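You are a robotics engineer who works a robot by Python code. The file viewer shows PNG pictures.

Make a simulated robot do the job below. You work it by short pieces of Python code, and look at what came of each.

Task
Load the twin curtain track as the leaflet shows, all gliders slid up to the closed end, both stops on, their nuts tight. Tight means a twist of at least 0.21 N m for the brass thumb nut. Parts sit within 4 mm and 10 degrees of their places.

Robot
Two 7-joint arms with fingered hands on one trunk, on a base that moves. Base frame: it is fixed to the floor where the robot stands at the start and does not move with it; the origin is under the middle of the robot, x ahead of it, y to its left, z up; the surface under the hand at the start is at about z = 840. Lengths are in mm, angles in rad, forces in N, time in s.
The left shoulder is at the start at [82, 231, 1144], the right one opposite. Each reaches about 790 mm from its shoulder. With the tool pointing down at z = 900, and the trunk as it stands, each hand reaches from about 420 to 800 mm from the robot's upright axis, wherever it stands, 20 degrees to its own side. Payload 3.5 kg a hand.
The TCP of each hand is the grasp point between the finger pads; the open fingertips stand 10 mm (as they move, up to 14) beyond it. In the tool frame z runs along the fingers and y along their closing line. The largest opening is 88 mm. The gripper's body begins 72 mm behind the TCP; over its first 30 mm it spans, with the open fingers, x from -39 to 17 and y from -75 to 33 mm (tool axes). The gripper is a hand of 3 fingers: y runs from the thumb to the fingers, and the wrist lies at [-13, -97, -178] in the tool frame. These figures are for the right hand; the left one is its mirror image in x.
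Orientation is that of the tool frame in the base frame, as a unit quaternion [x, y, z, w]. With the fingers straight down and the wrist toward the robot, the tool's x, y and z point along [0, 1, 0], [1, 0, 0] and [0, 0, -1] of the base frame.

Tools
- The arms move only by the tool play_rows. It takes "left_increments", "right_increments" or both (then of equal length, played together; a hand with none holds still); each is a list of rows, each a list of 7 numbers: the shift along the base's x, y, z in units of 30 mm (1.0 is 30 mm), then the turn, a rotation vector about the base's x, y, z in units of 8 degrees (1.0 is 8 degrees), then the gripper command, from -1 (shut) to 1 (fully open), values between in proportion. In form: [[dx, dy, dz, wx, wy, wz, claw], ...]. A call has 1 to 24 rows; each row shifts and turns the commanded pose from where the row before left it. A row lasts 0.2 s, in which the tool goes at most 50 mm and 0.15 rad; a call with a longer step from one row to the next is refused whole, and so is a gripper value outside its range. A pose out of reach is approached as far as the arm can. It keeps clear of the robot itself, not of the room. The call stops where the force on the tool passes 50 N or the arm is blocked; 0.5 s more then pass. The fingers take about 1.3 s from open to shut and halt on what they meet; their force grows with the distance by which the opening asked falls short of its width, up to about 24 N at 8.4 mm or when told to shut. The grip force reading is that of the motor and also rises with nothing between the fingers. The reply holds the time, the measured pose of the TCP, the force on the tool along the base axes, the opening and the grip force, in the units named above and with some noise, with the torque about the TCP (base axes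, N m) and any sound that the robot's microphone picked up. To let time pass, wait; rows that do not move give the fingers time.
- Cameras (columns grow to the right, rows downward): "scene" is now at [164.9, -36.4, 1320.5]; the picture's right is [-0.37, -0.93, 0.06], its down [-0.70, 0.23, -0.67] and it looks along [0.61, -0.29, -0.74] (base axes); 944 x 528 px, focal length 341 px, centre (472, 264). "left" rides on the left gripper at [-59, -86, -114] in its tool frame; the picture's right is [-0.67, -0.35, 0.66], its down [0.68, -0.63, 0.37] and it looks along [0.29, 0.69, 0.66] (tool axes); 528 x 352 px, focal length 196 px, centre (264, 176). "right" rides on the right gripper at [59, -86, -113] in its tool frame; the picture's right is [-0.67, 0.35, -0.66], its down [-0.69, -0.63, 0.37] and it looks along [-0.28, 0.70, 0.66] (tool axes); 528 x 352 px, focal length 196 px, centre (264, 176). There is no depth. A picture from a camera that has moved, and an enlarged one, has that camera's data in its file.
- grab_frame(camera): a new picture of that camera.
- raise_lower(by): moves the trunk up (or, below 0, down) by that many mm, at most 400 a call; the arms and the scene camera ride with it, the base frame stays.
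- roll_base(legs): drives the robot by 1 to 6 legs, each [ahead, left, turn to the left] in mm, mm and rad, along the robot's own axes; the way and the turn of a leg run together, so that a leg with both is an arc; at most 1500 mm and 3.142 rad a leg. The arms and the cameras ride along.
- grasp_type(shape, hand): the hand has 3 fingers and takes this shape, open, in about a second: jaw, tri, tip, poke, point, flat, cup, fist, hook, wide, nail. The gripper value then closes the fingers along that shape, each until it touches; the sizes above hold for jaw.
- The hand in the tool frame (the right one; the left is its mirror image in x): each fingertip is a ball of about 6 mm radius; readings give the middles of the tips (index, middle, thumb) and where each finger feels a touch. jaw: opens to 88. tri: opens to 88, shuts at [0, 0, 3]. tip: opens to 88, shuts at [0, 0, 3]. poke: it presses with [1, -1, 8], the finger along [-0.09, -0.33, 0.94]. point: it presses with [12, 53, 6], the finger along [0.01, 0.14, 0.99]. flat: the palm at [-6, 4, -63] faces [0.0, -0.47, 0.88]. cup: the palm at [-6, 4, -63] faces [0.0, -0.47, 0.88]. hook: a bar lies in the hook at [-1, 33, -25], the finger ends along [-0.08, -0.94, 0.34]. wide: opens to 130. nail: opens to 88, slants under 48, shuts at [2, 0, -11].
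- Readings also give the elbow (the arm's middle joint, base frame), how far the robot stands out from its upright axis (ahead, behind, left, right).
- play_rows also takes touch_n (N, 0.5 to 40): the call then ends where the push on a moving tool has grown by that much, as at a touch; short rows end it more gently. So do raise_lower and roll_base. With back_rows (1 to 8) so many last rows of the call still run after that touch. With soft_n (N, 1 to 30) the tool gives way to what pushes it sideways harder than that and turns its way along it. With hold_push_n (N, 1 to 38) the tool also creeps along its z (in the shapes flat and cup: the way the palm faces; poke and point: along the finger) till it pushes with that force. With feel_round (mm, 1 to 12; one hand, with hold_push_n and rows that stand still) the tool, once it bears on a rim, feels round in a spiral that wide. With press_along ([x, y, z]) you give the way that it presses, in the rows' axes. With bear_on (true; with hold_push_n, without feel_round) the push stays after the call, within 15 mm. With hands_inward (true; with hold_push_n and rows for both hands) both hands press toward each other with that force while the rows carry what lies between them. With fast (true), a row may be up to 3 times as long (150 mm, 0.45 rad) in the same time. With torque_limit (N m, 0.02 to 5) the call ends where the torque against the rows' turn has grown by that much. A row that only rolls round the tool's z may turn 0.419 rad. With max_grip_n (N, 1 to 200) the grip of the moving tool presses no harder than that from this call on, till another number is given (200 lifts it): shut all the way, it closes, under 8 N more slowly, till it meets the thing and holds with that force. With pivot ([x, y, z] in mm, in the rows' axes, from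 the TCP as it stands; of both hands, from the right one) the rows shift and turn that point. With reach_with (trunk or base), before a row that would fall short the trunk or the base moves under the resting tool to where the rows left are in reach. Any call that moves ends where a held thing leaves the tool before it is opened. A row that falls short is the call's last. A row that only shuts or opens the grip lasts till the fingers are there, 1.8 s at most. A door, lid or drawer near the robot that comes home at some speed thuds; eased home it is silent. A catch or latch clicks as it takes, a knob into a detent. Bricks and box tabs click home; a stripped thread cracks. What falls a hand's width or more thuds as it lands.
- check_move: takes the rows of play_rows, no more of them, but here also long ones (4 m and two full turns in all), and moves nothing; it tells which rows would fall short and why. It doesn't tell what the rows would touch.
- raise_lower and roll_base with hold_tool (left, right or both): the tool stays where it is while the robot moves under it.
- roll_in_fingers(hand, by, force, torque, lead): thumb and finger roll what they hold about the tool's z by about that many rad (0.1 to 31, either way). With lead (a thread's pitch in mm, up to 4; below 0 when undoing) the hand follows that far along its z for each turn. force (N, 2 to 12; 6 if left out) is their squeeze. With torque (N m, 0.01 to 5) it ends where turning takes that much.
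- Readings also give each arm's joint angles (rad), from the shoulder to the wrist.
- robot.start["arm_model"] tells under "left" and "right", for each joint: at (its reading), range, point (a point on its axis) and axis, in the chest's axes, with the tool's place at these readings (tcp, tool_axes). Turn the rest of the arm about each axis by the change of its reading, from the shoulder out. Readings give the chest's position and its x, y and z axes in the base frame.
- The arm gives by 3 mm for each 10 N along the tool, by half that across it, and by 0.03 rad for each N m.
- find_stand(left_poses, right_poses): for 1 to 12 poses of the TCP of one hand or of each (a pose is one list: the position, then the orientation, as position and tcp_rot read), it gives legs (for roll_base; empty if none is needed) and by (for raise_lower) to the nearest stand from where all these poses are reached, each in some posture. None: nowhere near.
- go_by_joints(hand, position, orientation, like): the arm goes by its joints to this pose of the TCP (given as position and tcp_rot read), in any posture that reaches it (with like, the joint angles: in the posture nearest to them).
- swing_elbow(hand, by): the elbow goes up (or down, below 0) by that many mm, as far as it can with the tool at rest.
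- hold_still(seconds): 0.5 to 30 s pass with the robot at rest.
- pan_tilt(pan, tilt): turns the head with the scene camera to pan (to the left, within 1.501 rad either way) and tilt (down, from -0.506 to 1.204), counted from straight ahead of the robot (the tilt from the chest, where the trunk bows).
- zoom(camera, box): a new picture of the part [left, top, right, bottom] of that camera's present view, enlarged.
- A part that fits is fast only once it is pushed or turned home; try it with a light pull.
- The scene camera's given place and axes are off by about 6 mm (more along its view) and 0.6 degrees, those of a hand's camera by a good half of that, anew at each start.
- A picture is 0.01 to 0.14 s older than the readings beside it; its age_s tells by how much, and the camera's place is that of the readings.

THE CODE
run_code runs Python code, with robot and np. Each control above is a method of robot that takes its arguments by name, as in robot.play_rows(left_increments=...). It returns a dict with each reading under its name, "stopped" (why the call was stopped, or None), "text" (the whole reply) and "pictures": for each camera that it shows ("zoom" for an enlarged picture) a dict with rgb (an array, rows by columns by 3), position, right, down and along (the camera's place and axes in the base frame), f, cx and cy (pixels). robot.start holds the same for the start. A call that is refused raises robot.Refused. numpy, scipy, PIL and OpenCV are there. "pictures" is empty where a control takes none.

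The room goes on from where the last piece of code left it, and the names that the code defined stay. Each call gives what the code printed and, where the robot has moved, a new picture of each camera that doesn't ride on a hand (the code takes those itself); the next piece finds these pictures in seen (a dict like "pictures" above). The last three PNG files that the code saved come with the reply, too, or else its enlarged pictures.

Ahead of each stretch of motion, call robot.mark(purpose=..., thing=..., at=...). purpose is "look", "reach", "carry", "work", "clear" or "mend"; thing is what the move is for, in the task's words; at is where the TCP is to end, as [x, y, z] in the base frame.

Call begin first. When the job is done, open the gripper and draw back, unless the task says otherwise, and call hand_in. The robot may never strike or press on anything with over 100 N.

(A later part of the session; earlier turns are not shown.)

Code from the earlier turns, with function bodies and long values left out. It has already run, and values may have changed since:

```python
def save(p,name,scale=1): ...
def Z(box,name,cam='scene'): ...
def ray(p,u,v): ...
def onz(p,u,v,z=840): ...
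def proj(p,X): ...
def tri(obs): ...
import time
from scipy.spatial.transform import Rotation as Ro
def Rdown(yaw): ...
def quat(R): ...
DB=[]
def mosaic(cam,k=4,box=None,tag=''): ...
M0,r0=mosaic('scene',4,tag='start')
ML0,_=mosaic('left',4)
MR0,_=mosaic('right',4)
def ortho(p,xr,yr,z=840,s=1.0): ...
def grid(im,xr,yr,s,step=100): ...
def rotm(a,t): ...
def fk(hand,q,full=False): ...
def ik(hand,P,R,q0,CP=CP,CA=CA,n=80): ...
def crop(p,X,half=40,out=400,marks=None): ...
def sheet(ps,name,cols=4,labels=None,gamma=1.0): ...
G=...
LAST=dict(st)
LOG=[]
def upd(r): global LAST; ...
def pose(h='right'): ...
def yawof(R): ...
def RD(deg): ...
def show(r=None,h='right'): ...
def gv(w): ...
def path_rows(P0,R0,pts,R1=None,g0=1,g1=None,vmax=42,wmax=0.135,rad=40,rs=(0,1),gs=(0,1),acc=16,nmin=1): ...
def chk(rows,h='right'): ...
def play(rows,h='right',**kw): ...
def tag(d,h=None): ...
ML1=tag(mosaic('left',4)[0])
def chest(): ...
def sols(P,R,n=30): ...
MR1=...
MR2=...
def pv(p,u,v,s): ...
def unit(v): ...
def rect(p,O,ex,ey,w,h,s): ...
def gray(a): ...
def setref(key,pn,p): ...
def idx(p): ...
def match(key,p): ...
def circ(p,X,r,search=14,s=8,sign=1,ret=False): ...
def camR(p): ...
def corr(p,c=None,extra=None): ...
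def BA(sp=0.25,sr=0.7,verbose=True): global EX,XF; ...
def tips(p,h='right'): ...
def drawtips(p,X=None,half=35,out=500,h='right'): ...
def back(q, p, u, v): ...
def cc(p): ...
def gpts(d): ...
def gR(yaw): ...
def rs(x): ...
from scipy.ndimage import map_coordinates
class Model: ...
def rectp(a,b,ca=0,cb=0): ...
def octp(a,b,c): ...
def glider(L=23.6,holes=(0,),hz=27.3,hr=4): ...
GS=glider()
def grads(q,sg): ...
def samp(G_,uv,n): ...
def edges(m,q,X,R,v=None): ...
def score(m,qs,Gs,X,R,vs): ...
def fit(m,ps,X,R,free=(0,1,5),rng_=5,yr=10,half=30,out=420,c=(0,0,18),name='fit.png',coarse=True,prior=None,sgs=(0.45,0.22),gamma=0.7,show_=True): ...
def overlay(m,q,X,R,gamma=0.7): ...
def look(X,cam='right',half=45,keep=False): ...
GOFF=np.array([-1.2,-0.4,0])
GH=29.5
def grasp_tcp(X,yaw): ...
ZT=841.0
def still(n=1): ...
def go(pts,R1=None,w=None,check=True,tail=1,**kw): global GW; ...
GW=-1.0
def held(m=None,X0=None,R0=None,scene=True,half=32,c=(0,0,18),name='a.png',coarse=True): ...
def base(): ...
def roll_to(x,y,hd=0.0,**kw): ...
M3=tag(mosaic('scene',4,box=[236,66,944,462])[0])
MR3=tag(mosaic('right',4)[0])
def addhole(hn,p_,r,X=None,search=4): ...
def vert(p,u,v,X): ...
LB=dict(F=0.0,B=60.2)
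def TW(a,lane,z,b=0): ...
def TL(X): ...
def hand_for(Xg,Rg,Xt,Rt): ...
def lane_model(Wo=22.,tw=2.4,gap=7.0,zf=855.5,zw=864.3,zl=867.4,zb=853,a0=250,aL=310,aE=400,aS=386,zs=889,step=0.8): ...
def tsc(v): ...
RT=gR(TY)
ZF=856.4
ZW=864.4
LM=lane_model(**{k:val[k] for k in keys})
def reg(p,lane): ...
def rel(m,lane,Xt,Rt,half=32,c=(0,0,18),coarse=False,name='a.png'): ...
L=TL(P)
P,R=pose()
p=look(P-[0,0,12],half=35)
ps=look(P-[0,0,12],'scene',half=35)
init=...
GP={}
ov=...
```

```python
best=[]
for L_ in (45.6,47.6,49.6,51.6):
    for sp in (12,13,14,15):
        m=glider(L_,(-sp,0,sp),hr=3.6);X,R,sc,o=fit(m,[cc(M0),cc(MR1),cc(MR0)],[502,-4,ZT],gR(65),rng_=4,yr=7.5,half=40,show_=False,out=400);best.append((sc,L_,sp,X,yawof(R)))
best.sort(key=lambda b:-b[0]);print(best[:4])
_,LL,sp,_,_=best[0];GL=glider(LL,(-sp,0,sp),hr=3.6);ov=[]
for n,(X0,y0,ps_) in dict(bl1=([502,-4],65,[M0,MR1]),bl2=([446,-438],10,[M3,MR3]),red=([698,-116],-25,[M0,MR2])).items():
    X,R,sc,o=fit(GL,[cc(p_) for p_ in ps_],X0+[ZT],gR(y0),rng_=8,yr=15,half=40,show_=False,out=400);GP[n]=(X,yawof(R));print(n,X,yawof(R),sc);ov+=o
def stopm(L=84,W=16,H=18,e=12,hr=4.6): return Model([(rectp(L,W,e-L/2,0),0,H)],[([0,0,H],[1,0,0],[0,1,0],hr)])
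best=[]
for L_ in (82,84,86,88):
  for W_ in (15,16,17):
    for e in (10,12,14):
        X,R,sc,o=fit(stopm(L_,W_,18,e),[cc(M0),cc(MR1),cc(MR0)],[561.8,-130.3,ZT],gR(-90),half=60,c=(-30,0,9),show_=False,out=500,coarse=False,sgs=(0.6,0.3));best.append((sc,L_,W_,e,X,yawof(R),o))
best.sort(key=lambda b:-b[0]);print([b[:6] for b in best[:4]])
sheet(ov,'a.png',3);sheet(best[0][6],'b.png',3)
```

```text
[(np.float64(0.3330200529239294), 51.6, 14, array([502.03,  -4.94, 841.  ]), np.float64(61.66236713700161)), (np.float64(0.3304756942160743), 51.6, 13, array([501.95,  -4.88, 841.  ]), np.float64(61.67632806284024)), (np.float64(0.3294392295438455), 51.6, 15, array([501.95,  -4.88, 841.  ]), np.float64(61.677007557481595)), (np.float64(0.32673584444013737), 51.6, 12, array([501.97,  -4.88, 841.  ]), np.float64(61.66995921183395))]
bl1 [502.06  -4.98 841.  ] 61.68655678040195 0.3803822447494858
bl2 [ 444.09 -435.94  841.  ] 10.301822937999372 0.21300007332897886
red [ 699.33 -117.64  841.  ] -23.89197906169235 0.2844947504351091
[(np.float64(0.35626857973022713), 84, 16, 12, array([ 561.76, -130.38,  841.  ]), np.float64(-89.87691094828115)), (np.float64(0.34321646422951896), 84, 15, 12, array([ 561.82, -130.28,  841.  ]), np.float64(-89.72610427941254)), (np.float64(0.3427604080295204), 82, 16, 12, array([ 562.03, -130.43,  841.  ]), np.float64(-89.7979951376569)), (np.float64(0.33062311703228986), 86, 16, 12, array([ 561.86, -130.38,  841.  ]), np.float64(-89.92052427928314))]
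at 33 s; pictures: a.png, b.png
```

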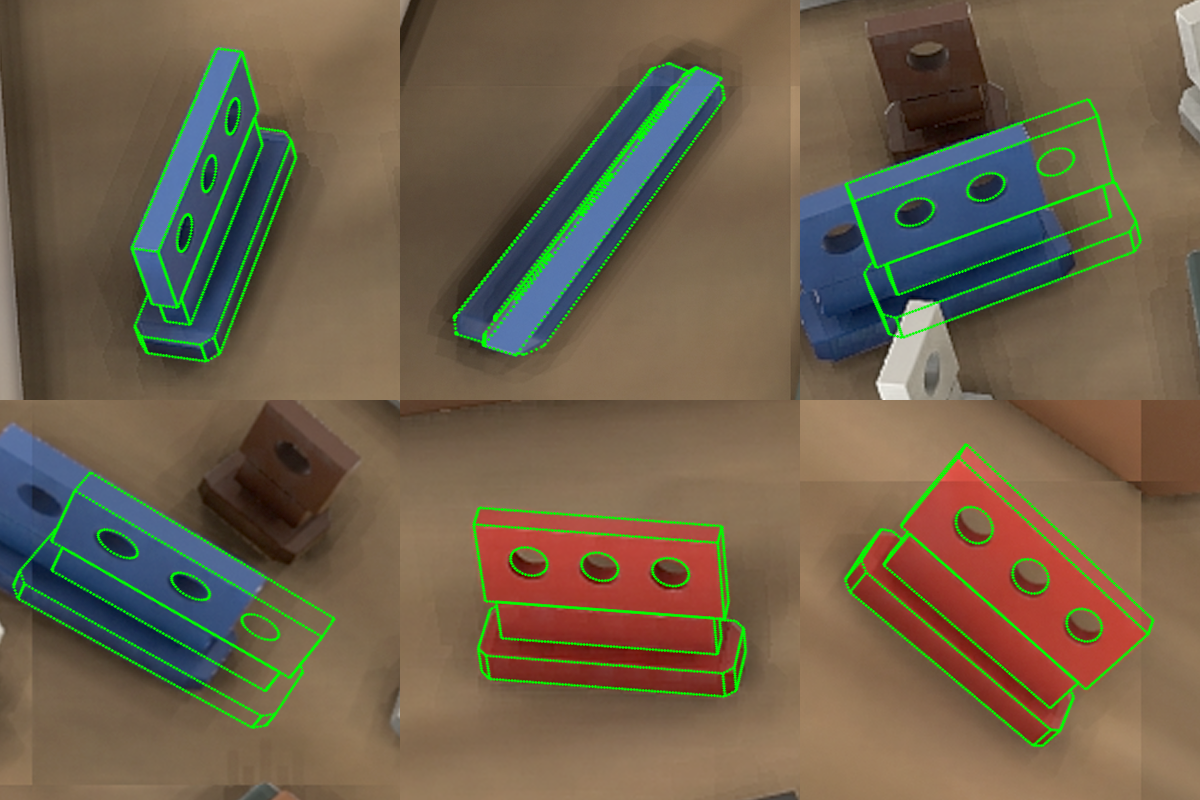

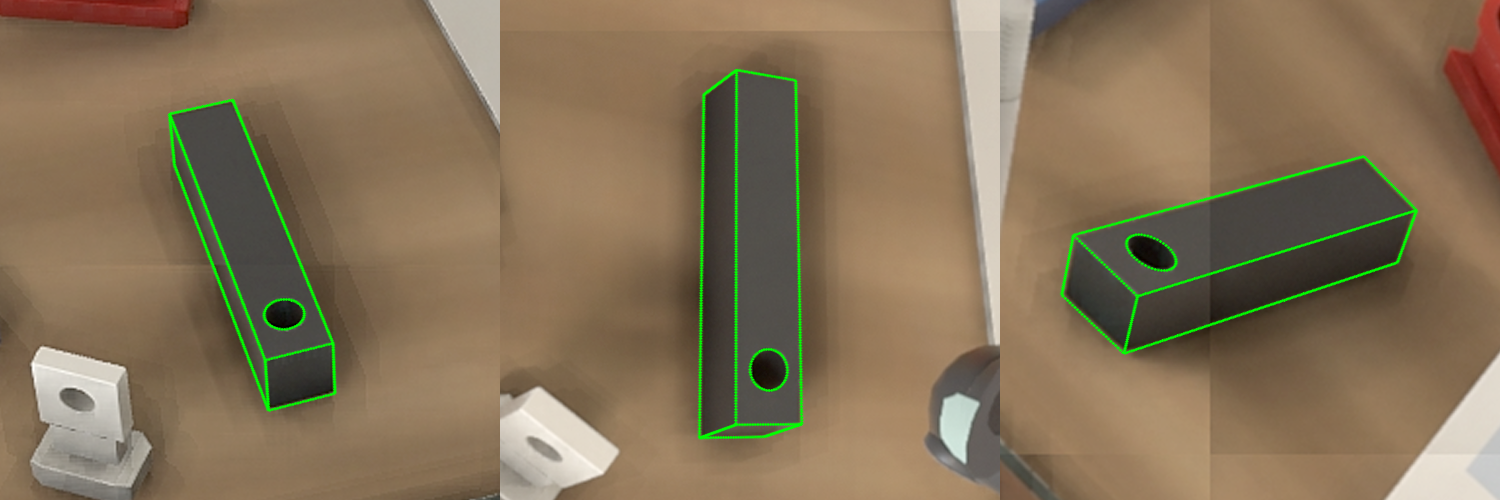

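```python
X,R,sc,o=fit(GL,[cc(M3),cc(MR3)],[441.6,-422.2,ZT],gR(10.3),rng_=3,yr=5,half=40,show_=False,out=400);GP['bl2']=(X,yawof(R));print(X,yawof(R),sc)
NAME=dict(w='white glider',b='brown glider',r='red glider',l='blue glider')
def nm(n): return NAME['l' if n.startswith('bl') else n[0]]
def mod(n): return GL if n.startswith('bl') or n=='red' else GS
OPEN=17
def release():
    global GW
    GW=gv(OPEN);play(still(1))
def locate(n,yaw=None,rng_=4,scene=True):
    X0,y0=GP[n];y0=y0 if yaw is None else yaw;m=mod(n);h=32 if m is GS else 42
    p=look(X0+[0,0,18],half=h+8)
    X,R,sc,o1=fit(m,[p],X0,gR(y0),rng_=rng_,yr=5,half=h,show_=False);print(n,'hand ',X,'%.1f'%yawof(R),'%.2f'%sc,'moved',(X-X0)[:2])
    if scene:
        X2,R2,sc2,o2=fit(m,[look(X0+[0,0,18],'scene',half=h)],X,R,coarse=False,half=h,show_=False);print(n,'scene',X2,'%.1f'%yawof(R2),'%.2f'%sc2);o1+=o2
    sheet(o1,'a.png',2)
    y=yawof(R);y+=360*round((y0-y)/360)
    return X,y,sc
def hover(n,via=(),yaw=None,**kw):
    X,y=GP[n];y=y if yaw is None else yaw;GP[n]=(X,y);T=grasp_tcp(X,y)
    robot.mark(purpose='reach',thing=nm(n),at=T.tolist())
    go(list(via)+[T+[0,0,26]],RD(y),**kw)
    return locate(n)
robot.mark(purpose='clear',thing='white glider',at=(pose()[0]+[0,0,40]).tolist())
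release()
P,R=pose();T=grasp_tcp(*GP['w5'])
LOC=hover('w5',via=[P+[0,0,45],T+[-10,0,58]],rad=25,rs=(0.3,0.9),vmax=30,acc=12)
```

```text
[ 441.65 -422.43  841.  ] 10.106273682762634 0.32790033719505274
t 35.5 stop: None | P [ 344.5 -492.   884. ] yaw 3.6 tilt [ 8.1 -2.3] F [-0.4, 0.6, 0.2] T [0.03, -0.01, -0.02] w 16.5 g 0.0 base [-150.7, -433.7, 0.009]
   > left_mean force: [0.01, -0.09, -0.07]
   > right_mean force: [-0.15, -0.8, 1.54]
   > right joints allow a turn about the tool's z of: [0.349, -5.585]
t 37.7 stop: None | P [ 471.8 -488.8  894.3] yaw 19.8 tilt [-0.1 -0.1] F [-0.4, 0.6, -0.7] T [0.01, -0.02, -0.01] w 16.5 g 0.1 base [-150.7, -433.8, 0.009]
   > right joints allow a turn about the tool's z of: [1.745, -1.396]
   err [ 0.59 -0.56 -2.2 ] rows 9 elbow [204.2, -750.0, 1019.8]
w5 hand  [ 470.44 -489.3   841.  ] 20.5 0.30 moved [-0.8   0.21]
w5 scene [ 471.13 -489.89  841.  ] 21.2 0.32
at 38 s; pictures: scene, a.png
```

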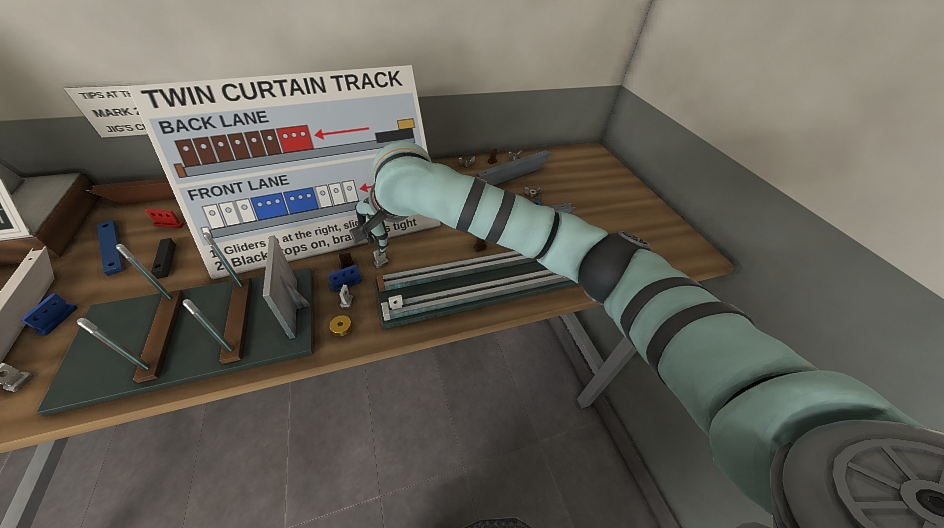

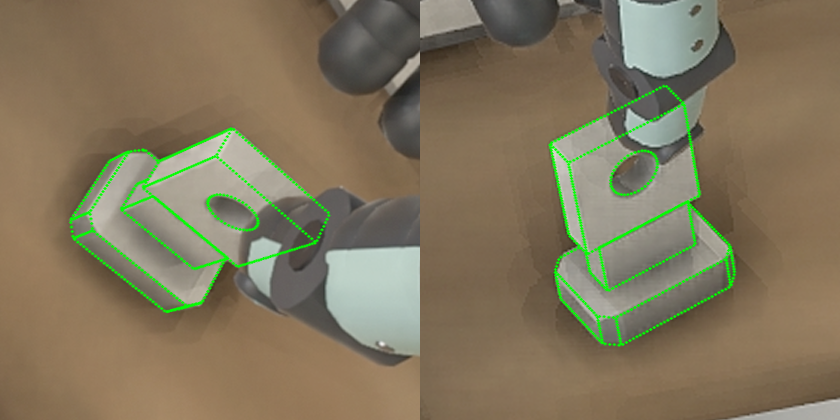

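```python
def cmd_pose(n=4):
    P,R=pose();tp=np.array(LAST['right_fingertips'])@R.T;est=[]
    for i in range(n):
        d=np.ones(3)*i/n
        r=robot.check_move(right_increments=[[*(d/30).tolist(),0,0,0,GW]])
        k_=[k for k in r if 'fingertips at the last' in k][0]
        est.append((np.array(r[k_])-tp-d))
    return np.mean(est,(0,1))
C=cmd_pose();print(C,pose()[0],pose()[0]-C)
for l in LOG[-12:]: print(l['time_s'],l['right_position'],l['chest position'],l['chest axes'][0],l['right_joint angles'])
```

```text
[ 471.91 -487.46  895.03] [ 471.8 -488.8  894.3] [-0.11 -1.34 -0.73]
14.1 [615.0, -95.6, 870.1] [25.1, 1.4, 1122.1] [0.985, -0.0002, -0.1728] [1.48, 0.578, -1.265, 1.4, 1.419, -1.957, 2.4]
16.4 [500.7, -111.3, 1044.5] [25.0, 1.0, 1121.3] [0.9846, -0.0002, -0.1748] [1.613, 0.993, -0.99, 2.072, 1.836, -2.098, 2.129]
19.3 [352.7, -541.2, 1044.2] [-125.3, -432.9, 1119.7] [0.9845, 0.0076, -0.1752] [1.614, 0.993, -0.99, 2.07, 1.838, -2.098, 2.131]
22.5 [324.8, -818.5, 911.9] [-125.2, -435.8, 1122.0] [0.985, 0.0081, -0.1721] [0.552, 1.798, -0.639, 2.164, 1.143, -0.848, 1.33]
23.3 [325.7, -815.1, 893.5] [-125.2, -435.8, 1122.0] [0.985, 0.0081, -0.1721] [0.492, 1.78, -0.651, 2.166, 0.97, -0.717, 1.246]
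24.6 [325.3, -813.5, 884.5] [-125.2, -435.7, 1122.0] [0.9851, 0.0081, -0.1721] [0.487, 1.738, -0.651, 2.168, 0.935, -0.787, 1.309]
27.1 [326.5, -778.6, 884.4] [-125.3, -435.5, 1121.9] [0.9851, 0.0081, -0.172] [0.548, 1.634, -0.649, 2.224, 0.951, -0.977, 1.382]
29.6 [334.2, -637.6, 884.6] [-124.8, -435.3, 1121.9] [0.985, 0.008, -0.1725] [0.845, 1.138, -0.794, 2.3, 1.033, -1.686, 1.703]
31.7 [345.0, -504.0, 884.6] [-126.3, -434.4, 1121.4] [0.985, 0.0079, -0.1721] [1.07, 0.677, -0.963, 2.119, 1.091, -2.091, 1.976]
33.4 [346.0, -491.6, 884.6] [-126.5, -434.3, 1121.4] [0.9851, 0.008, -0.1719] [1.082, 0.639, -0.97, 2.094, 1.093, -2.114, 1.99]
35.5 [344.5, -492.0, 884.0] [-126.0, -434.1, 1121.4] [0.985, 0.0079, -0.1724] [1.079, 0.641, -0.972, 2.094, 1.086, -2.108, 1.988]
37.7 [471.8, -488.8, 894.3] [-125.0, -434.9, 1122.4] [0.9849, 0.0079, -0.1728] [1.223, 0.576, -0.81, 1.484, 1.203, -1.534, 1.096]
at 38 s; pictures: scene
```

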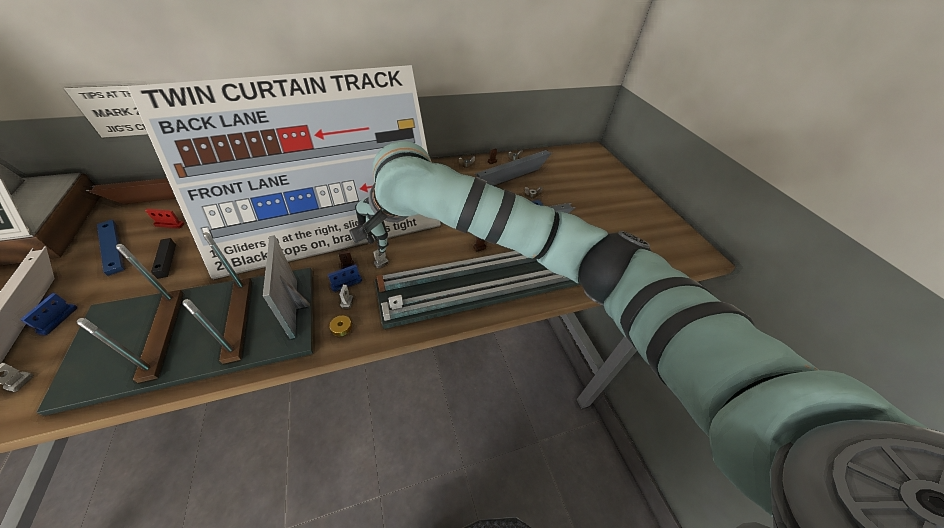

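```python
GRIP=7.5
def pick(n,LOC,tol=1.6):
    global GW
    X,y,sc=LOC;T=grasp_tcp(X,y);P,R=pose();GP[n]=(X,y)
    go([np.r_[T[:2],P[2]-8],T],RD(y),acc=8,vmax=12,rad=5,rs=(0,0.6))
    P,R=pose();m=mod(n);h=32 if m is GS else 42
    X2,R2,sc,o=fit(m,[look(X+[0,0,18],half=h+8)],X,gR(y),rng_=3,yr=2.5,half=h,name='a.png')
    e=R.T@(X2+[0,0,GH]-P)-GOFF;print('off in tool axes',e,'score %.2f'%sc)
    if abs(e[1])>tol or abs(e[0])>2.5 or abs(e[2])>2.5: print('NOT CLOSED');return None
    GW=-1.0;play(still(1),max_grip_n=GRIP)
    return held(m,X2,R2,half=h,coarse=False)
HD=pick('w5',LOC)
```

```text
t 38.8 stop: None | P [ 469.4 -486.7  871.6] yaw 20.6 tilt [-0.   0.2] F [0.3, 0.0, -0.8] T [0.02, -0.01, 0.01] w 16.5 g 0.1 base [-150.7, -433.7, 0.009]
   > right joints allow a turn about the tool's z of: [1.745, -1.396]
   err [-1.    1.34  1.1 ] rows 4 elbow [197.0, -753.6, 1009.8]
off in tool axes [-1.86  1.21  1.09] score 0.28
t 40.3 stop: None | P [ 469.5 -486.8  871.8] yaw 20.5 tilt [0.1 0.2] F [0.9, -0.1, -0.6] T [0.02, 0.02, 0.02] w 2.2 g 7.7 base [-150.7, -433.7, 0.009]
   > left_mean force: [0.08, 0.03, 0.04]
   > right_mean force: [0.07, 0.09, 0.33]
   > right_touch: [[4.9, 3.1, 2.2], [-8.9, 0.5, 1.8], [-0.2, -3.3, 0.9]]
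   > right joints allow a turn about the tool's z of: [1.745, -1.396]
held: foot in tool [-2.41 -6.31 29.89] | rot vs nominal (deg, about tab-long, normal, up) [-14.81   1.69  -5.33] score 0.30 | world [ 464.5  -491.17  841.89]
at 40 s; pictures: scene, a.png
```

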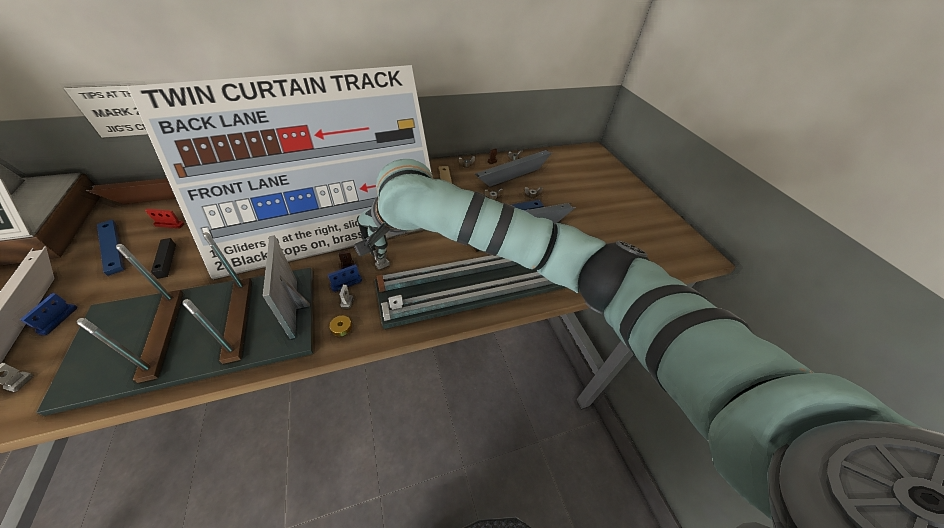

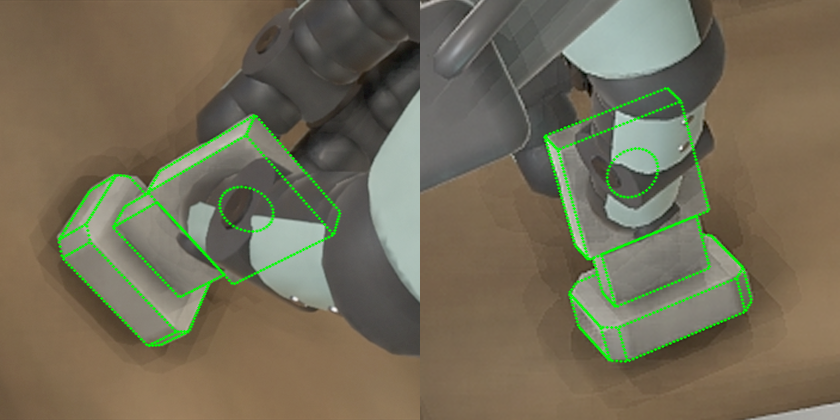

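```python
print(LAST['right_fingertips'])
def entry_a(m): return 335 if m is GS else 346
def carry(n,lane,HD,via=None,z=873,**kw):
    m=mod(n);Xt,Rt=HD;Th,Rh=hand_for(TW(entry_a(m),lane,z),RT,Xt,Rt);P,R=pose()
    robot.mark(purpose='carry',thing=nm(n)+' to the '+('front' if lane=='F' else 'back')+' lane',at=(Th-[0,0,z-ZF]).tolist())
    if via is None: via=[np.r_[P[:2],945]]
    a=dict(rad=35,rs=(0.15,0.85),tail=2,vmax=40,acc=12);a.update(kw)
    go(list(via)+[np.r_[Th[:2],945],Th],Rh,**a)
    return rel(m,lane,Xt,Rt,half=32 if m is GS else 42,coarse=True)
RL=carry('w5','F',HD);print(LAST['right_fingertips'],LAST['right_joint angles'])
```

```text
[[5.1, 7.8, 3.0], [-10.0, 4.3, 2.7], [-0.2, -6.0, 2.0]]
t 44.6 stop: None | P [ 324.7 -812.1  903.4] yaw 2.1 tilt [14.6 -1.9] F [-0.7, 0.4, 0.3] T [0.03, -0.01, -0.03] w 2.5 g 7.5 base [-150.7, -433.8, 0.009]
   > left_mean force: [-0.29, 0.2, 0.2]
   > right_mean force: [-0.34, 0.0, -0.18]
   > right_touch: [[4.7, 2.7, 1.9], [-7.9, 2.1, 1.9], [0.3, -3.5, 1.3]]
   > right joints allow a turn about the tool's z of: [1.222, -0.349]
   err [-0.1  -1.15  0.01] rows 15 elbow [-51.4, -974.7, 1108.1]
lane shift hand [1.46 1.14] scene [ 0.46 -0.2 ] | part a,b,z [339.6    1.74 869.78] rot [ 1.78 -0.96 -1.14] score 0.23
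    in tool [-5.83 -5.73 33.53] [-13.05   0.57  -6.25]
[[5.3, 6.0, 2.6], [-9.0, 4.4, 3.1], [-0.2, -6.0, 2.0]] [0.051, 1.571, -0.11, 2.211, 0.885, -0.909, 1.272]
at 45 s; pictures: scene, a.png
```

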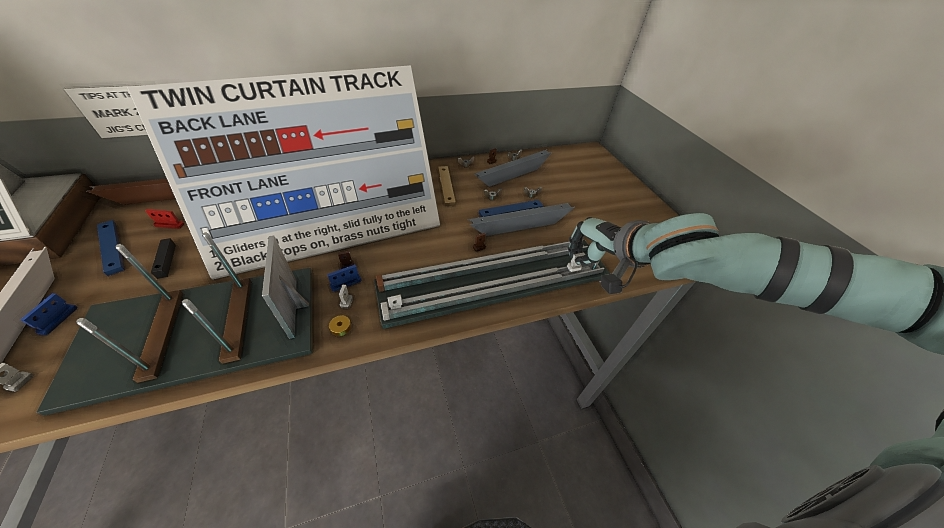

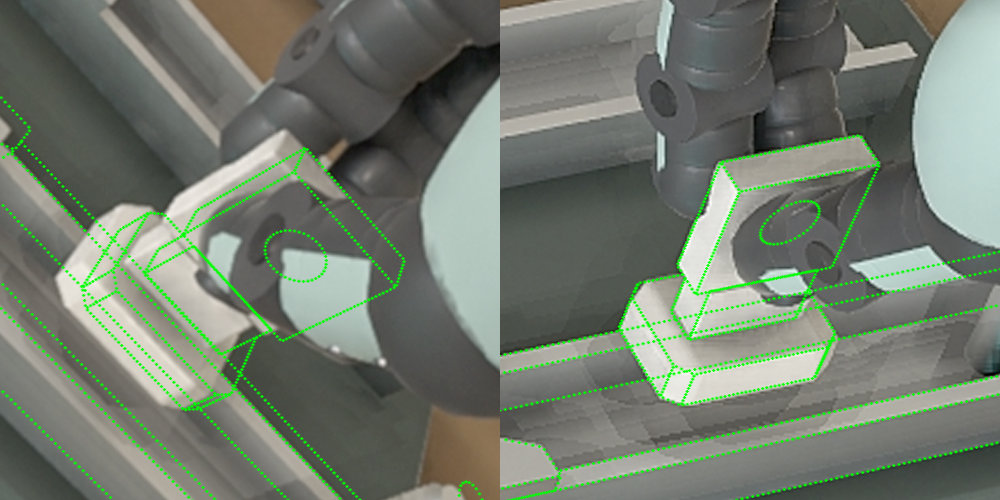

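```python
import copy
def held_model(m):
    h=copy.copy(m);k=~((m.P[:,2]>15.5)&(m.P[:,2]<35)&(np.abs(m.P[:,0])<8.5));h.P=m.P[k];h.T=m.T[k];return h
GSH=held_model(GS);GLH=held_model(GL)
def search3(m,ps,X,R,half,c,r3=5,angs=((0,0,0),),out=420):
    c=np.array(c,float);qs=[crop(p,X+R@c,half,out) for p in ps];ppm=out/2/half;Gs=[grads(q,0.55*ppm) for q in qs];res=[]
    g=np.arange(-r3,r3+.01,0.6);off=np.stack(np.meshgrid(g,g,g),-1).reshape(-1,3)
    n_=int(r3*1.9*ppm/3);gu=np.arange(-n_,n_+1)*3.;DU=np.stack(np.meshgrid(gu,gu),-1).reshape(-1,2)
    for an in angs:
        R2=R@Ro.from_rotvec(np.radians(an)).as_matrix();X2=X+R@c-R2@c;tot=0
        for q,G_ in zip(qs,Gs):
            uv,n,v,l=edges(m,q,X2,R2);uv,n,l=uv[::2],n[::2],l[::2]
            a,b=samp(G_,uv[None]+DU[:,None],n[None]);S=((np.sqrt(np.clip(a-0.7*b,0,None)+1e-4)*l).sum(1)/l.sum()).reshape(len(gu),len(gu))
            du=(proj(q,X+R@c+off)-proj(q,X+R@c))/3+n_
            tot=tot+map_coordinates(S,[du[:,1],du[:,0]],order=1)
        j=np.argmax(tot);res.append((tot[j],X2+off[j],R2))
    res.sort(key=lambda r:-r[0]);return res
ANG=[(a,0,b) for a in(-5,0,5) for b in (-5,0,5)]
def fit6(m,ps,X0,R0,half,c=(0,0,18),r3=4.2,angs=ANG):
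    res=search3(m,ps,X0,R0,half,c,r3,angs);best=None
    for _,X,R in res[:3]:
        o=fit(m,ps,X,R,free=(0,1,2,3,4,5),half=half,c=c,coarse=False,show_=False,out=500,sgs=(0.45,0.25,0.2))
        if best is None or o[2]>best[2]:best=o
    return best
def intool(X,Rg):
    P,R=pose();Xt=R.T@(X-P);Rt=R.T@Rg;print('    in tool',Xt,np.degrees(Ro.from_matrix(np.diag([-1,1,-1.])@Rt).as_rotvec()));return Xt,Rt
def hm(m): return GSH if m is GS else GLH if m is GL else m
def rel(m,lane,Xt,Rt,half=32,c=(0,0,18),coarse=False,name='a.png'):
    P,R=pose();X0=P+R@Xt;R0=R@Rt;Xc=X0+R0@np.array(c);ps=[];ds=[]
    for cam in ('right','scene'):
        pl=look(TW(335,lane,862),cam,half=55);q,d,o=reg(pl,lane);ds.append(d[:2])
        pg=look(Xc,cam,half=half+4) if cam=='right' else dict(pl);pg['position']=pg['position']-RT@d;ps.append(pg)
    X,Rg,sc,ov=fit6(hm(m),ps,X0,R0,half,c)
    sheet([overlay(LM,o,TW(0,lane,0),RT,1) for o in ov],name,2)
    L=TL(X)-[0,LB[lane],0];rv=np.degrees(Ro.from_matrix(RT.T@Rg).as_rotvec())
    print('lane shift hand',ds[0],'scene',ds[1],'| part a,b,z',L,'rot',rv,'score %.2f'%sc)
    Xt,Rt=intool(X,Rg);return Xt,Rt,L,rv
def held(m,X0,R0,scene=True,half=32,c=(0,0,18),name='a.png',coarse=True):
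    Xc=X0+R0@np.array(c);ps=[look(Xc,half=half+4)]+([look(Xc,'scene',half=half)] if scene else [])
    X,Rg,sc,ov=fit6(hm(m),ps,X0,R0,half,c,r3=3,angs=[(a,0,b) for a in(-14,-8,-2,4) for b in (-6,0,6)] if coarse else ANG);sheet(ov,name,2);print('held, score %.2f'%sc)
    return intool(X,Rg)
t=time.time();RL=rel(GS,'F',*HD);print(time.time()-t)
```

```text
lane shift hand [1.53 1.14] scene [ 0.42 -0.2 ] | part a,b,z [339.89   2.06 869.31] rot [ 1.69 -0.76 -1.05] score 0.26
    in tool [-6.13 -5.56 34.07] [-13.13   0.78  -6.18]
12.881620168685913
at 45 s; pictures: a.png
```

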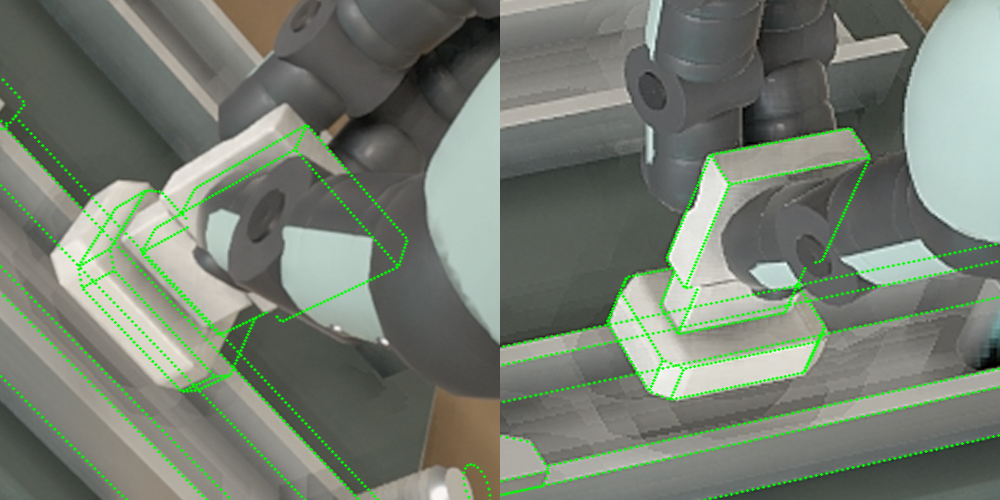

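```python
P,R=pose();X0=P+R@HD[0];R0=R@HD[1]
ph=look(X0+[0,0,18],half=36);pl=look(TW(335,'F',862),half=55);ps=look(X0+[0,0,18],'scene',half=36)
print(ph['age_s'],ph['position'],P+R@[59,-86,-113],ph['st']['time_s'])
X,Rg,sc,o1=fit6(GSH,[ph],X0,R0,32);print(TL(X),sc);intool(X,Rg)
X,Rg,sc,o2=fit6(GSH,[ph,ps],X0,R0,32);print(TL(X),sc);intool(X,Rg)
q=crop(pl,TW(345,'F',862),60,500)
sheet(o1+o2+[overlay(LM,q,TW(0,'F',0),RT)],'a.png',2)
```

```text
0.068 [ 213.6  -754.4   985.83] [ 211.28 -752.42  988.37] 44.6
[336.59  -1.34 872.27] 0.3303906520030745
    in tool [-2.67 -7.78 30.29] [-13.32  -0.01  -7.56]
[335.81  -2.79 875.68] 0.29188258486804086
    in tool [-1.91 -8.24 26.61] [-12.49   0.09  -6.42]
at 45 s; pictures: a.png
```

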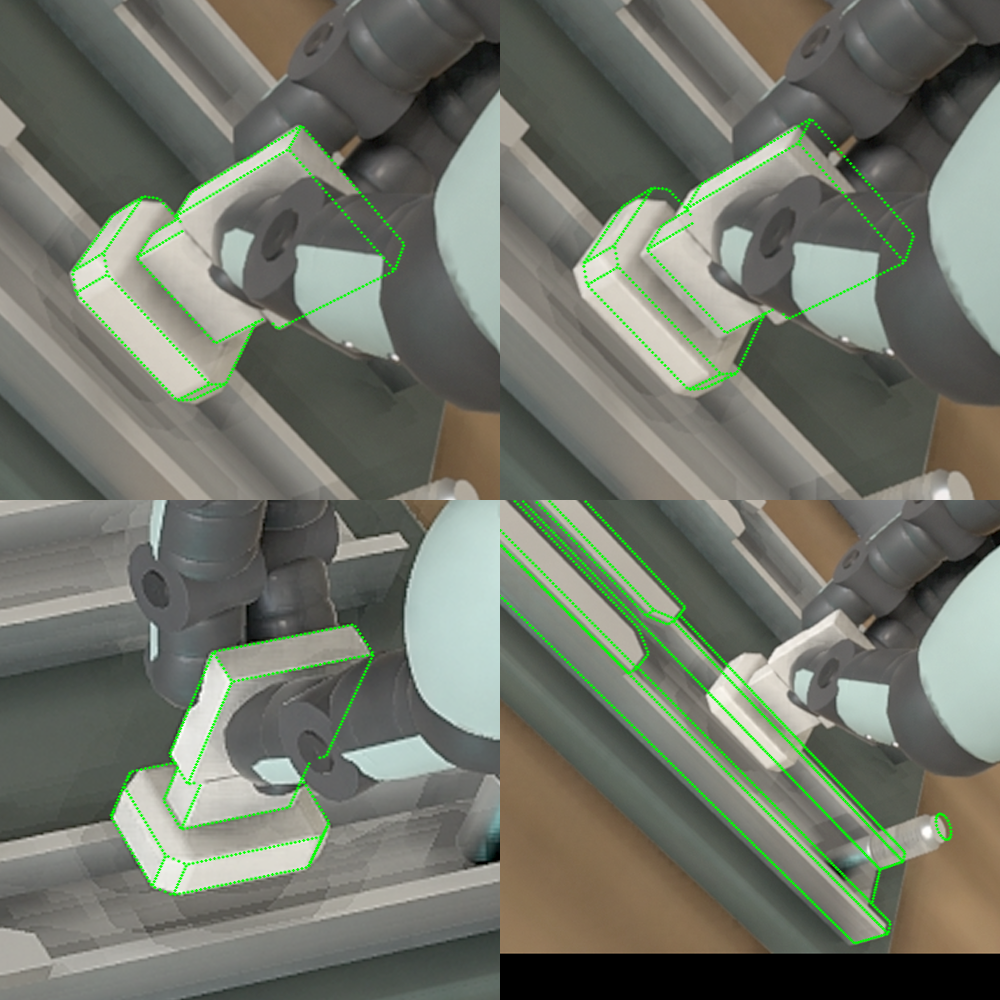

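```python
r=upd(robot.hold_still(seconds=0.5));show(r)
P,R=pose();X0=P+R@HD[0];R0=R@HD[1]
ph=look(X0+[0,0,18],half=36);pl=look(TW(335,'F',862),half=55);ps=look(X0+[0,0,18],'scene',half=55)
print(ph['age_s'],ps['age_s'])
X,Rg,sc,o1=fit6(GSH,[ph],X0,R0,32);print(TL(X),sc);intool(X,Rg)
X2,Rg2,sc,o2=fit(GSH,[ps],X,Rg,free=(0,1),half=32,out=500,rng_=3,yr=0,show_=False);print(TL(X2),sc)
q,d,o=reg(pl,'F');print(d);q2,d2,o3=reg(ps,'F');print(d2)
sheet([overlay(LM,crop(pl,TW(345,'F',862),60,900),TW(0,'F',0),RT),overlay(LM,crop(q,TW(345,'F',862),60,900),TW(0,'F',0),RT)],'a.png',2)
```

```text
t 45.1 stop: None | P [ 324.7 -812.1  903.5] yaw 2.1 tilt [14.6 -1.9] F [-0.4, 0.2, 0.7] T [0.01, 0.0, 0.01] w 2.5 g 7.4 base [-150.7, -433.8, 0.009]
   > left_mean force: [0.37, -0.03, -0.21]
   > right_mean force: [0.41, -0.04, 0.07]
   > right_touch: [[4.8, 3.2, 2.1], [-8.6, 0.6, 2.2], [-0.3, -3.8, 2.1]]
0.075 0.096
[336.21  -1.96 872.95] 0.33555978609499004
    in tool [-2.26 -8.19 29.56] [-12.94  -0.12  -7.01]
[337.92  -0.71 873.04] 0.40221702808716064
[1.35 0.9  0.  ]
[ 0.47 -0.24  0.  ]
at 45 s; pictures: scene, a.png
```

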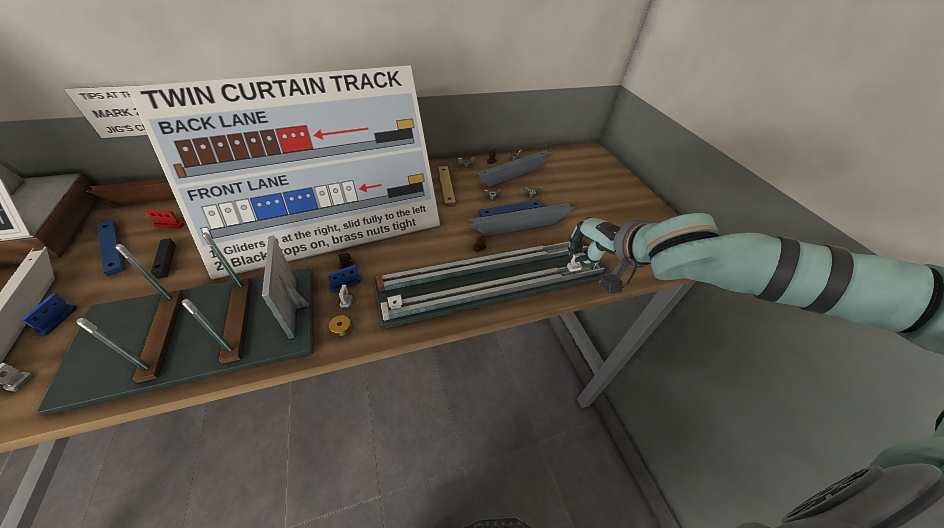

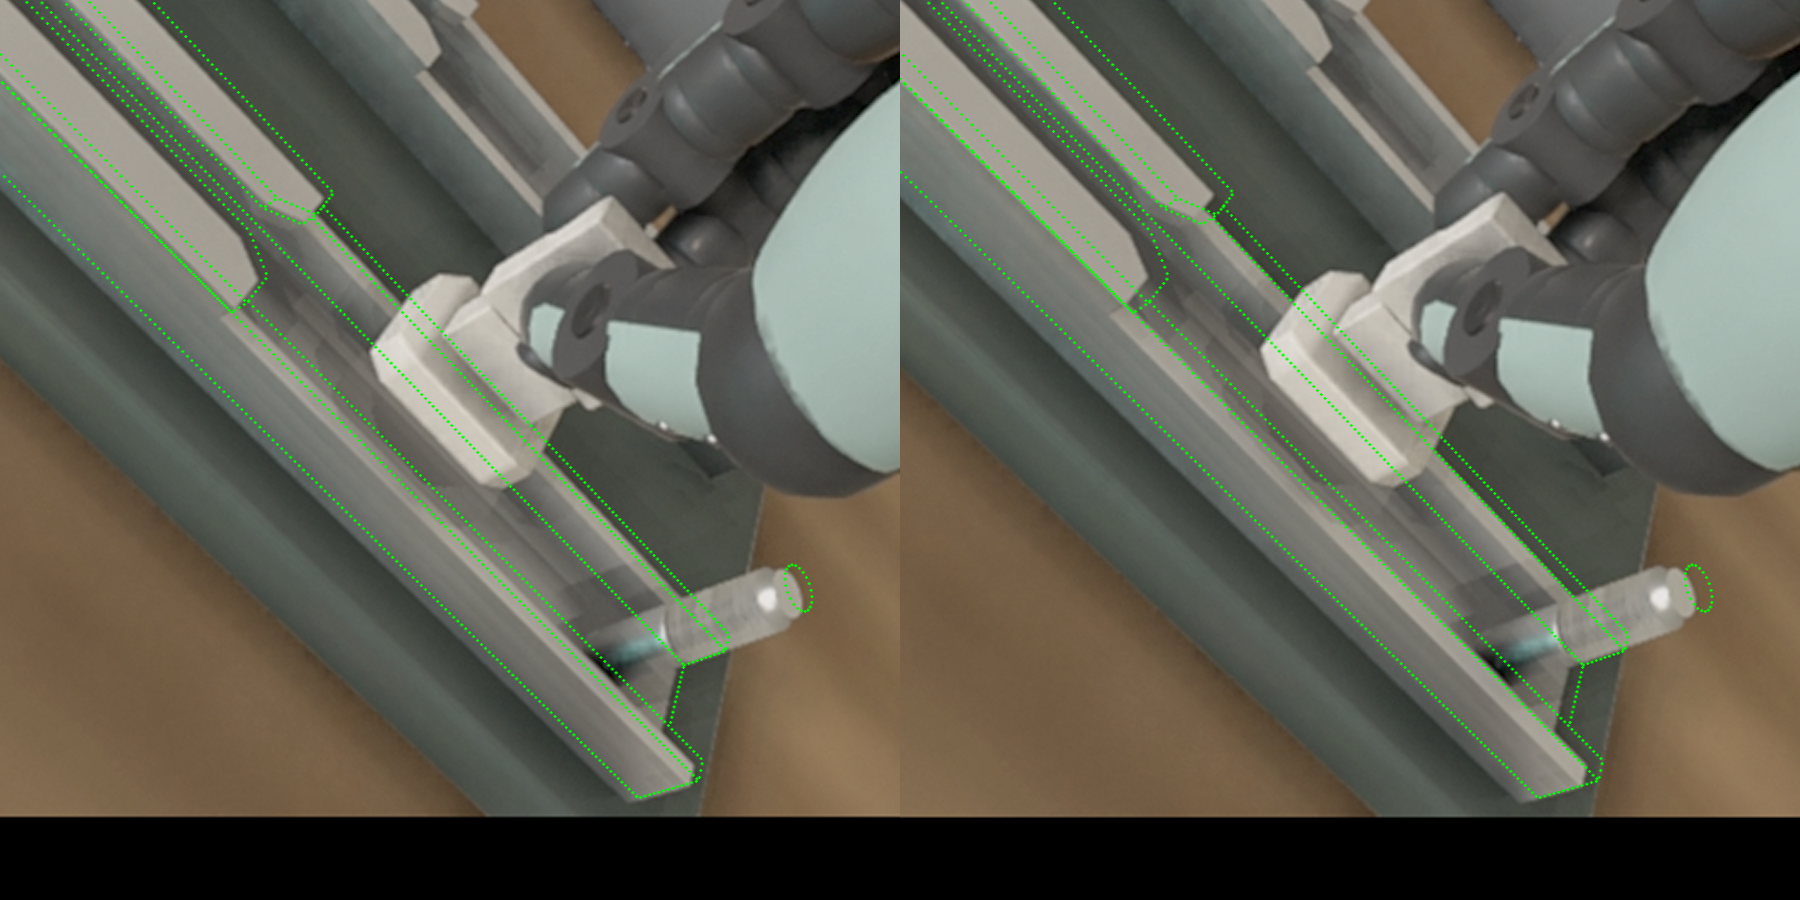

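```python
def reg(p,lane):
    X0=TW(0,lane,0);X,R,sc,ov=fit(LM,[p],X0,RT,free=(0,1),half=55,out=800,c=(340,0,862),coarse=True,rng_=4.2,yr=0,sgs=(0.4,0.25),show_=False)
    q=dict(p);q['position']=p['position']-(X-X0);return q,RT.T@(X-X0),ov[0]
RL=rel(GS,'F',*HD)
```

```text
lane shift hand [-1.16 -1.85] scene [ 0.46 -0.24] | part a,b,z [337.04  -0.54 873.36] rot [ 2.23 -1.32 -1.68] score 0.37
    in tool [-3.23 -6.8  29.54] [-12.63   0.12  -6.75]
at 45 s; pictures: a.png
```

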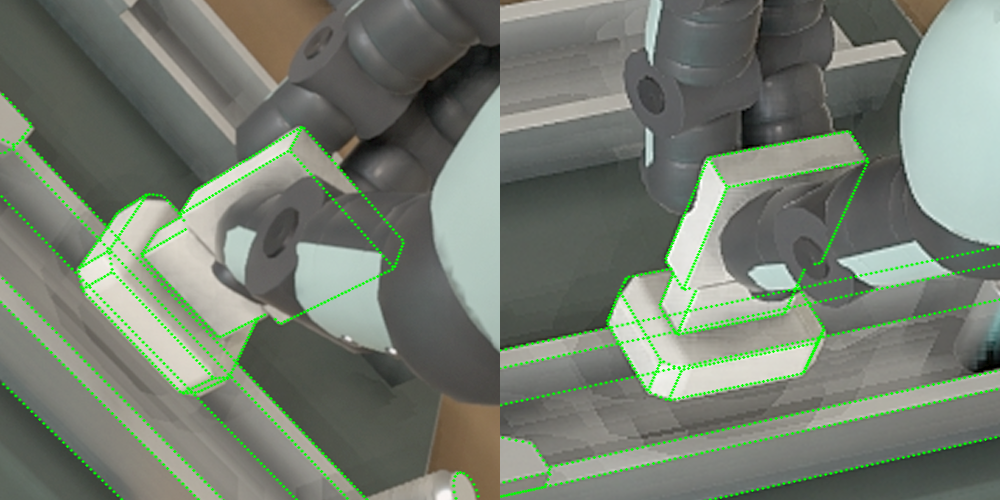

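```python
def lower(n,lane,RL,z=ZF+0.5,a=None,touch=3):
    m=mod(n);Xt,Rt=RL[:2];Th,Rh=hand_for(TW(RL[2][0] if a is None else a,lane,z),RT,Xt,Rt);P,R=pose()
    Tm=Th.copy();Tm[2]=P[2]-max(0.5,(RL[2][2]-ZW)-3)
    go([Tm,Th],Rh,acc=4,vmax=5,rad=1,rs=(0,0.5),touch_n=touch,tail=1)
    return rel(m,lane,Xt,Rt,half=32 if m is GS else 42)
RL=lower('w5','F',RL)
```

```text
t 46.6 stop: stopped in row 5 (right hand): the force on the tool changed by as much as was asked; the commanded pose now lies on the row's line, as far along as the tool got | P [ 328.2 -812.   891.7] yaw 3.6 tilt [12.5 -0.3] F [-0.2, -0.5, 0.1] T [0.0, 0.02, 0.0] w 3.0 g 7.3 base [-150.6, -433.7, 0.009]
   > right_touch: [[5.0, 1.9, 2.5], [-8.0, 0.9, 1.8], [-0.1, -3.6, 1.5]]
   > right joints allow a turn about the tool's z of: [1.222, -0.349]
   > stopped in row 5 (right hand): the force on the tool changed by as much as was asked; the commanded pose now lies on the row's line, as far along as the tool got
   err [1.95 0.91 4.54] rows 5 elbow [-45.3, -972.6, 1110.2]
lane shift hand [1.88 0.57] scene [ 0.52 -0.3 ] | part a,b,z [334.2    0.2  864.34] rot [-0.61  0.27  0.87] score 0.37
    in tool [-1.16 -7.58 26.37] [-13.2    0.75  -6.09]
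at 47 s; pictures: scene, a.png
```

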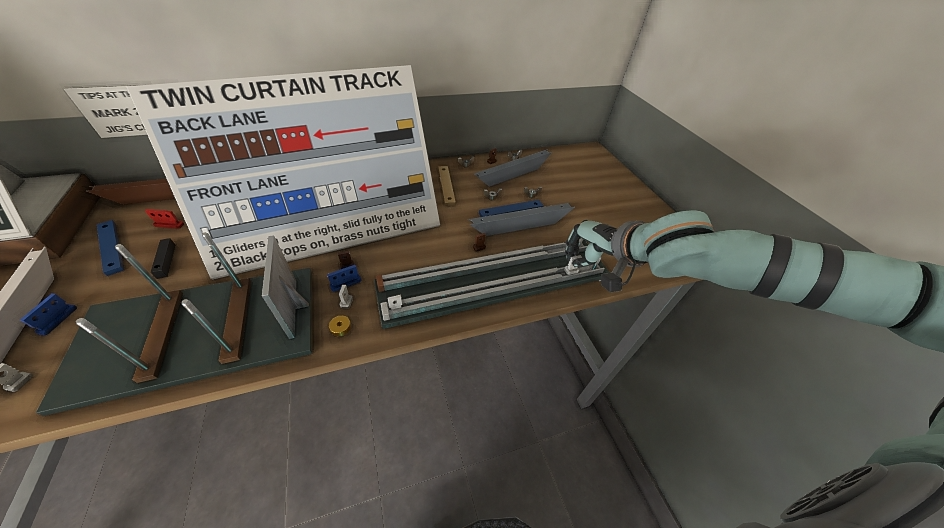

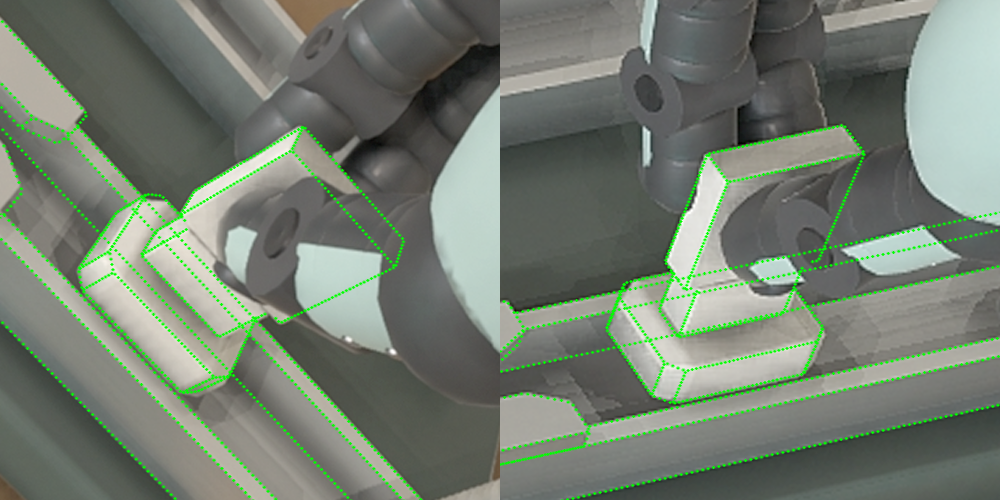

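```python
mounts=[]
for d in DB:
    if d['cam']=='right':
        s=d['st'];R=Ro.from_quat(s['right_tcp_rot']).as_matrix();mounts.append((R.T@(d['position']-s['right_position']),R.T@camR(d)));print(s['time_s'],mounts[-1][0])
MP=np.mean([m[0] for m in mounts],0);MRm=Ro.from_matrix([m[1] for m in mounts]).mean().as_matrix()
def campose():
    p=robot.grab_frame(camera='right')['pictures']['right'];R=camR(p)@MRm.T;return np.array(p['position'])-R@MP,R,p['age_s']
print(campose()[0],pose()[0],campose()[2])
r=upd(robot.hold_still(seconds=0.5));show(r);print(campose()[0])
RL=rel(GS,'F',*RL[:2])
```

```text
0.0 [  57.76  -85.76 -115.4 ]
8.9 [  58.04  -86.16 -113.31]
10.5 [  57.79  -85.49 -112.63]
19.3 [  57.63  -85.69 -114.32]
22.5 [  58.04  -85.35 -113.31]
[ 328.54 -812.59  893.32] [ 328.2 -812.   891.7] 0.079
t 47.1 stop: None | P [ 327.9 -812.   891.9] yaw 3.6 tilt [12.4 -0.3] F [-0.5, 0.0, 0.0] T [0.04, 0.04, -0.02] w 3.0 g 7.2 base [-150.7, -433.8, 0.009]
   > left_mean force: [-0.22, -0.06, -0.05]
   > right_mean force: [-0.38, 0.38, -0.07]
   > right_touch: [[5.5, 2.0, 2.3], [-8.4, 1.1, 2.2], [0.1, -4.2, 1.2]]
[ 328.31 -812.53  893.41]
lane shift hand [1.82 0.93] scene [ 0.52 -0.24] | part a,b,z [334.16  -0.01 864.35] rot [1.14 0.42 3.24] score 0.34
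    in tool [-1.14 -7.49 26.59] [-11.34   0.98  -3.75]
at 47 s; pictures: scene, a.png
```

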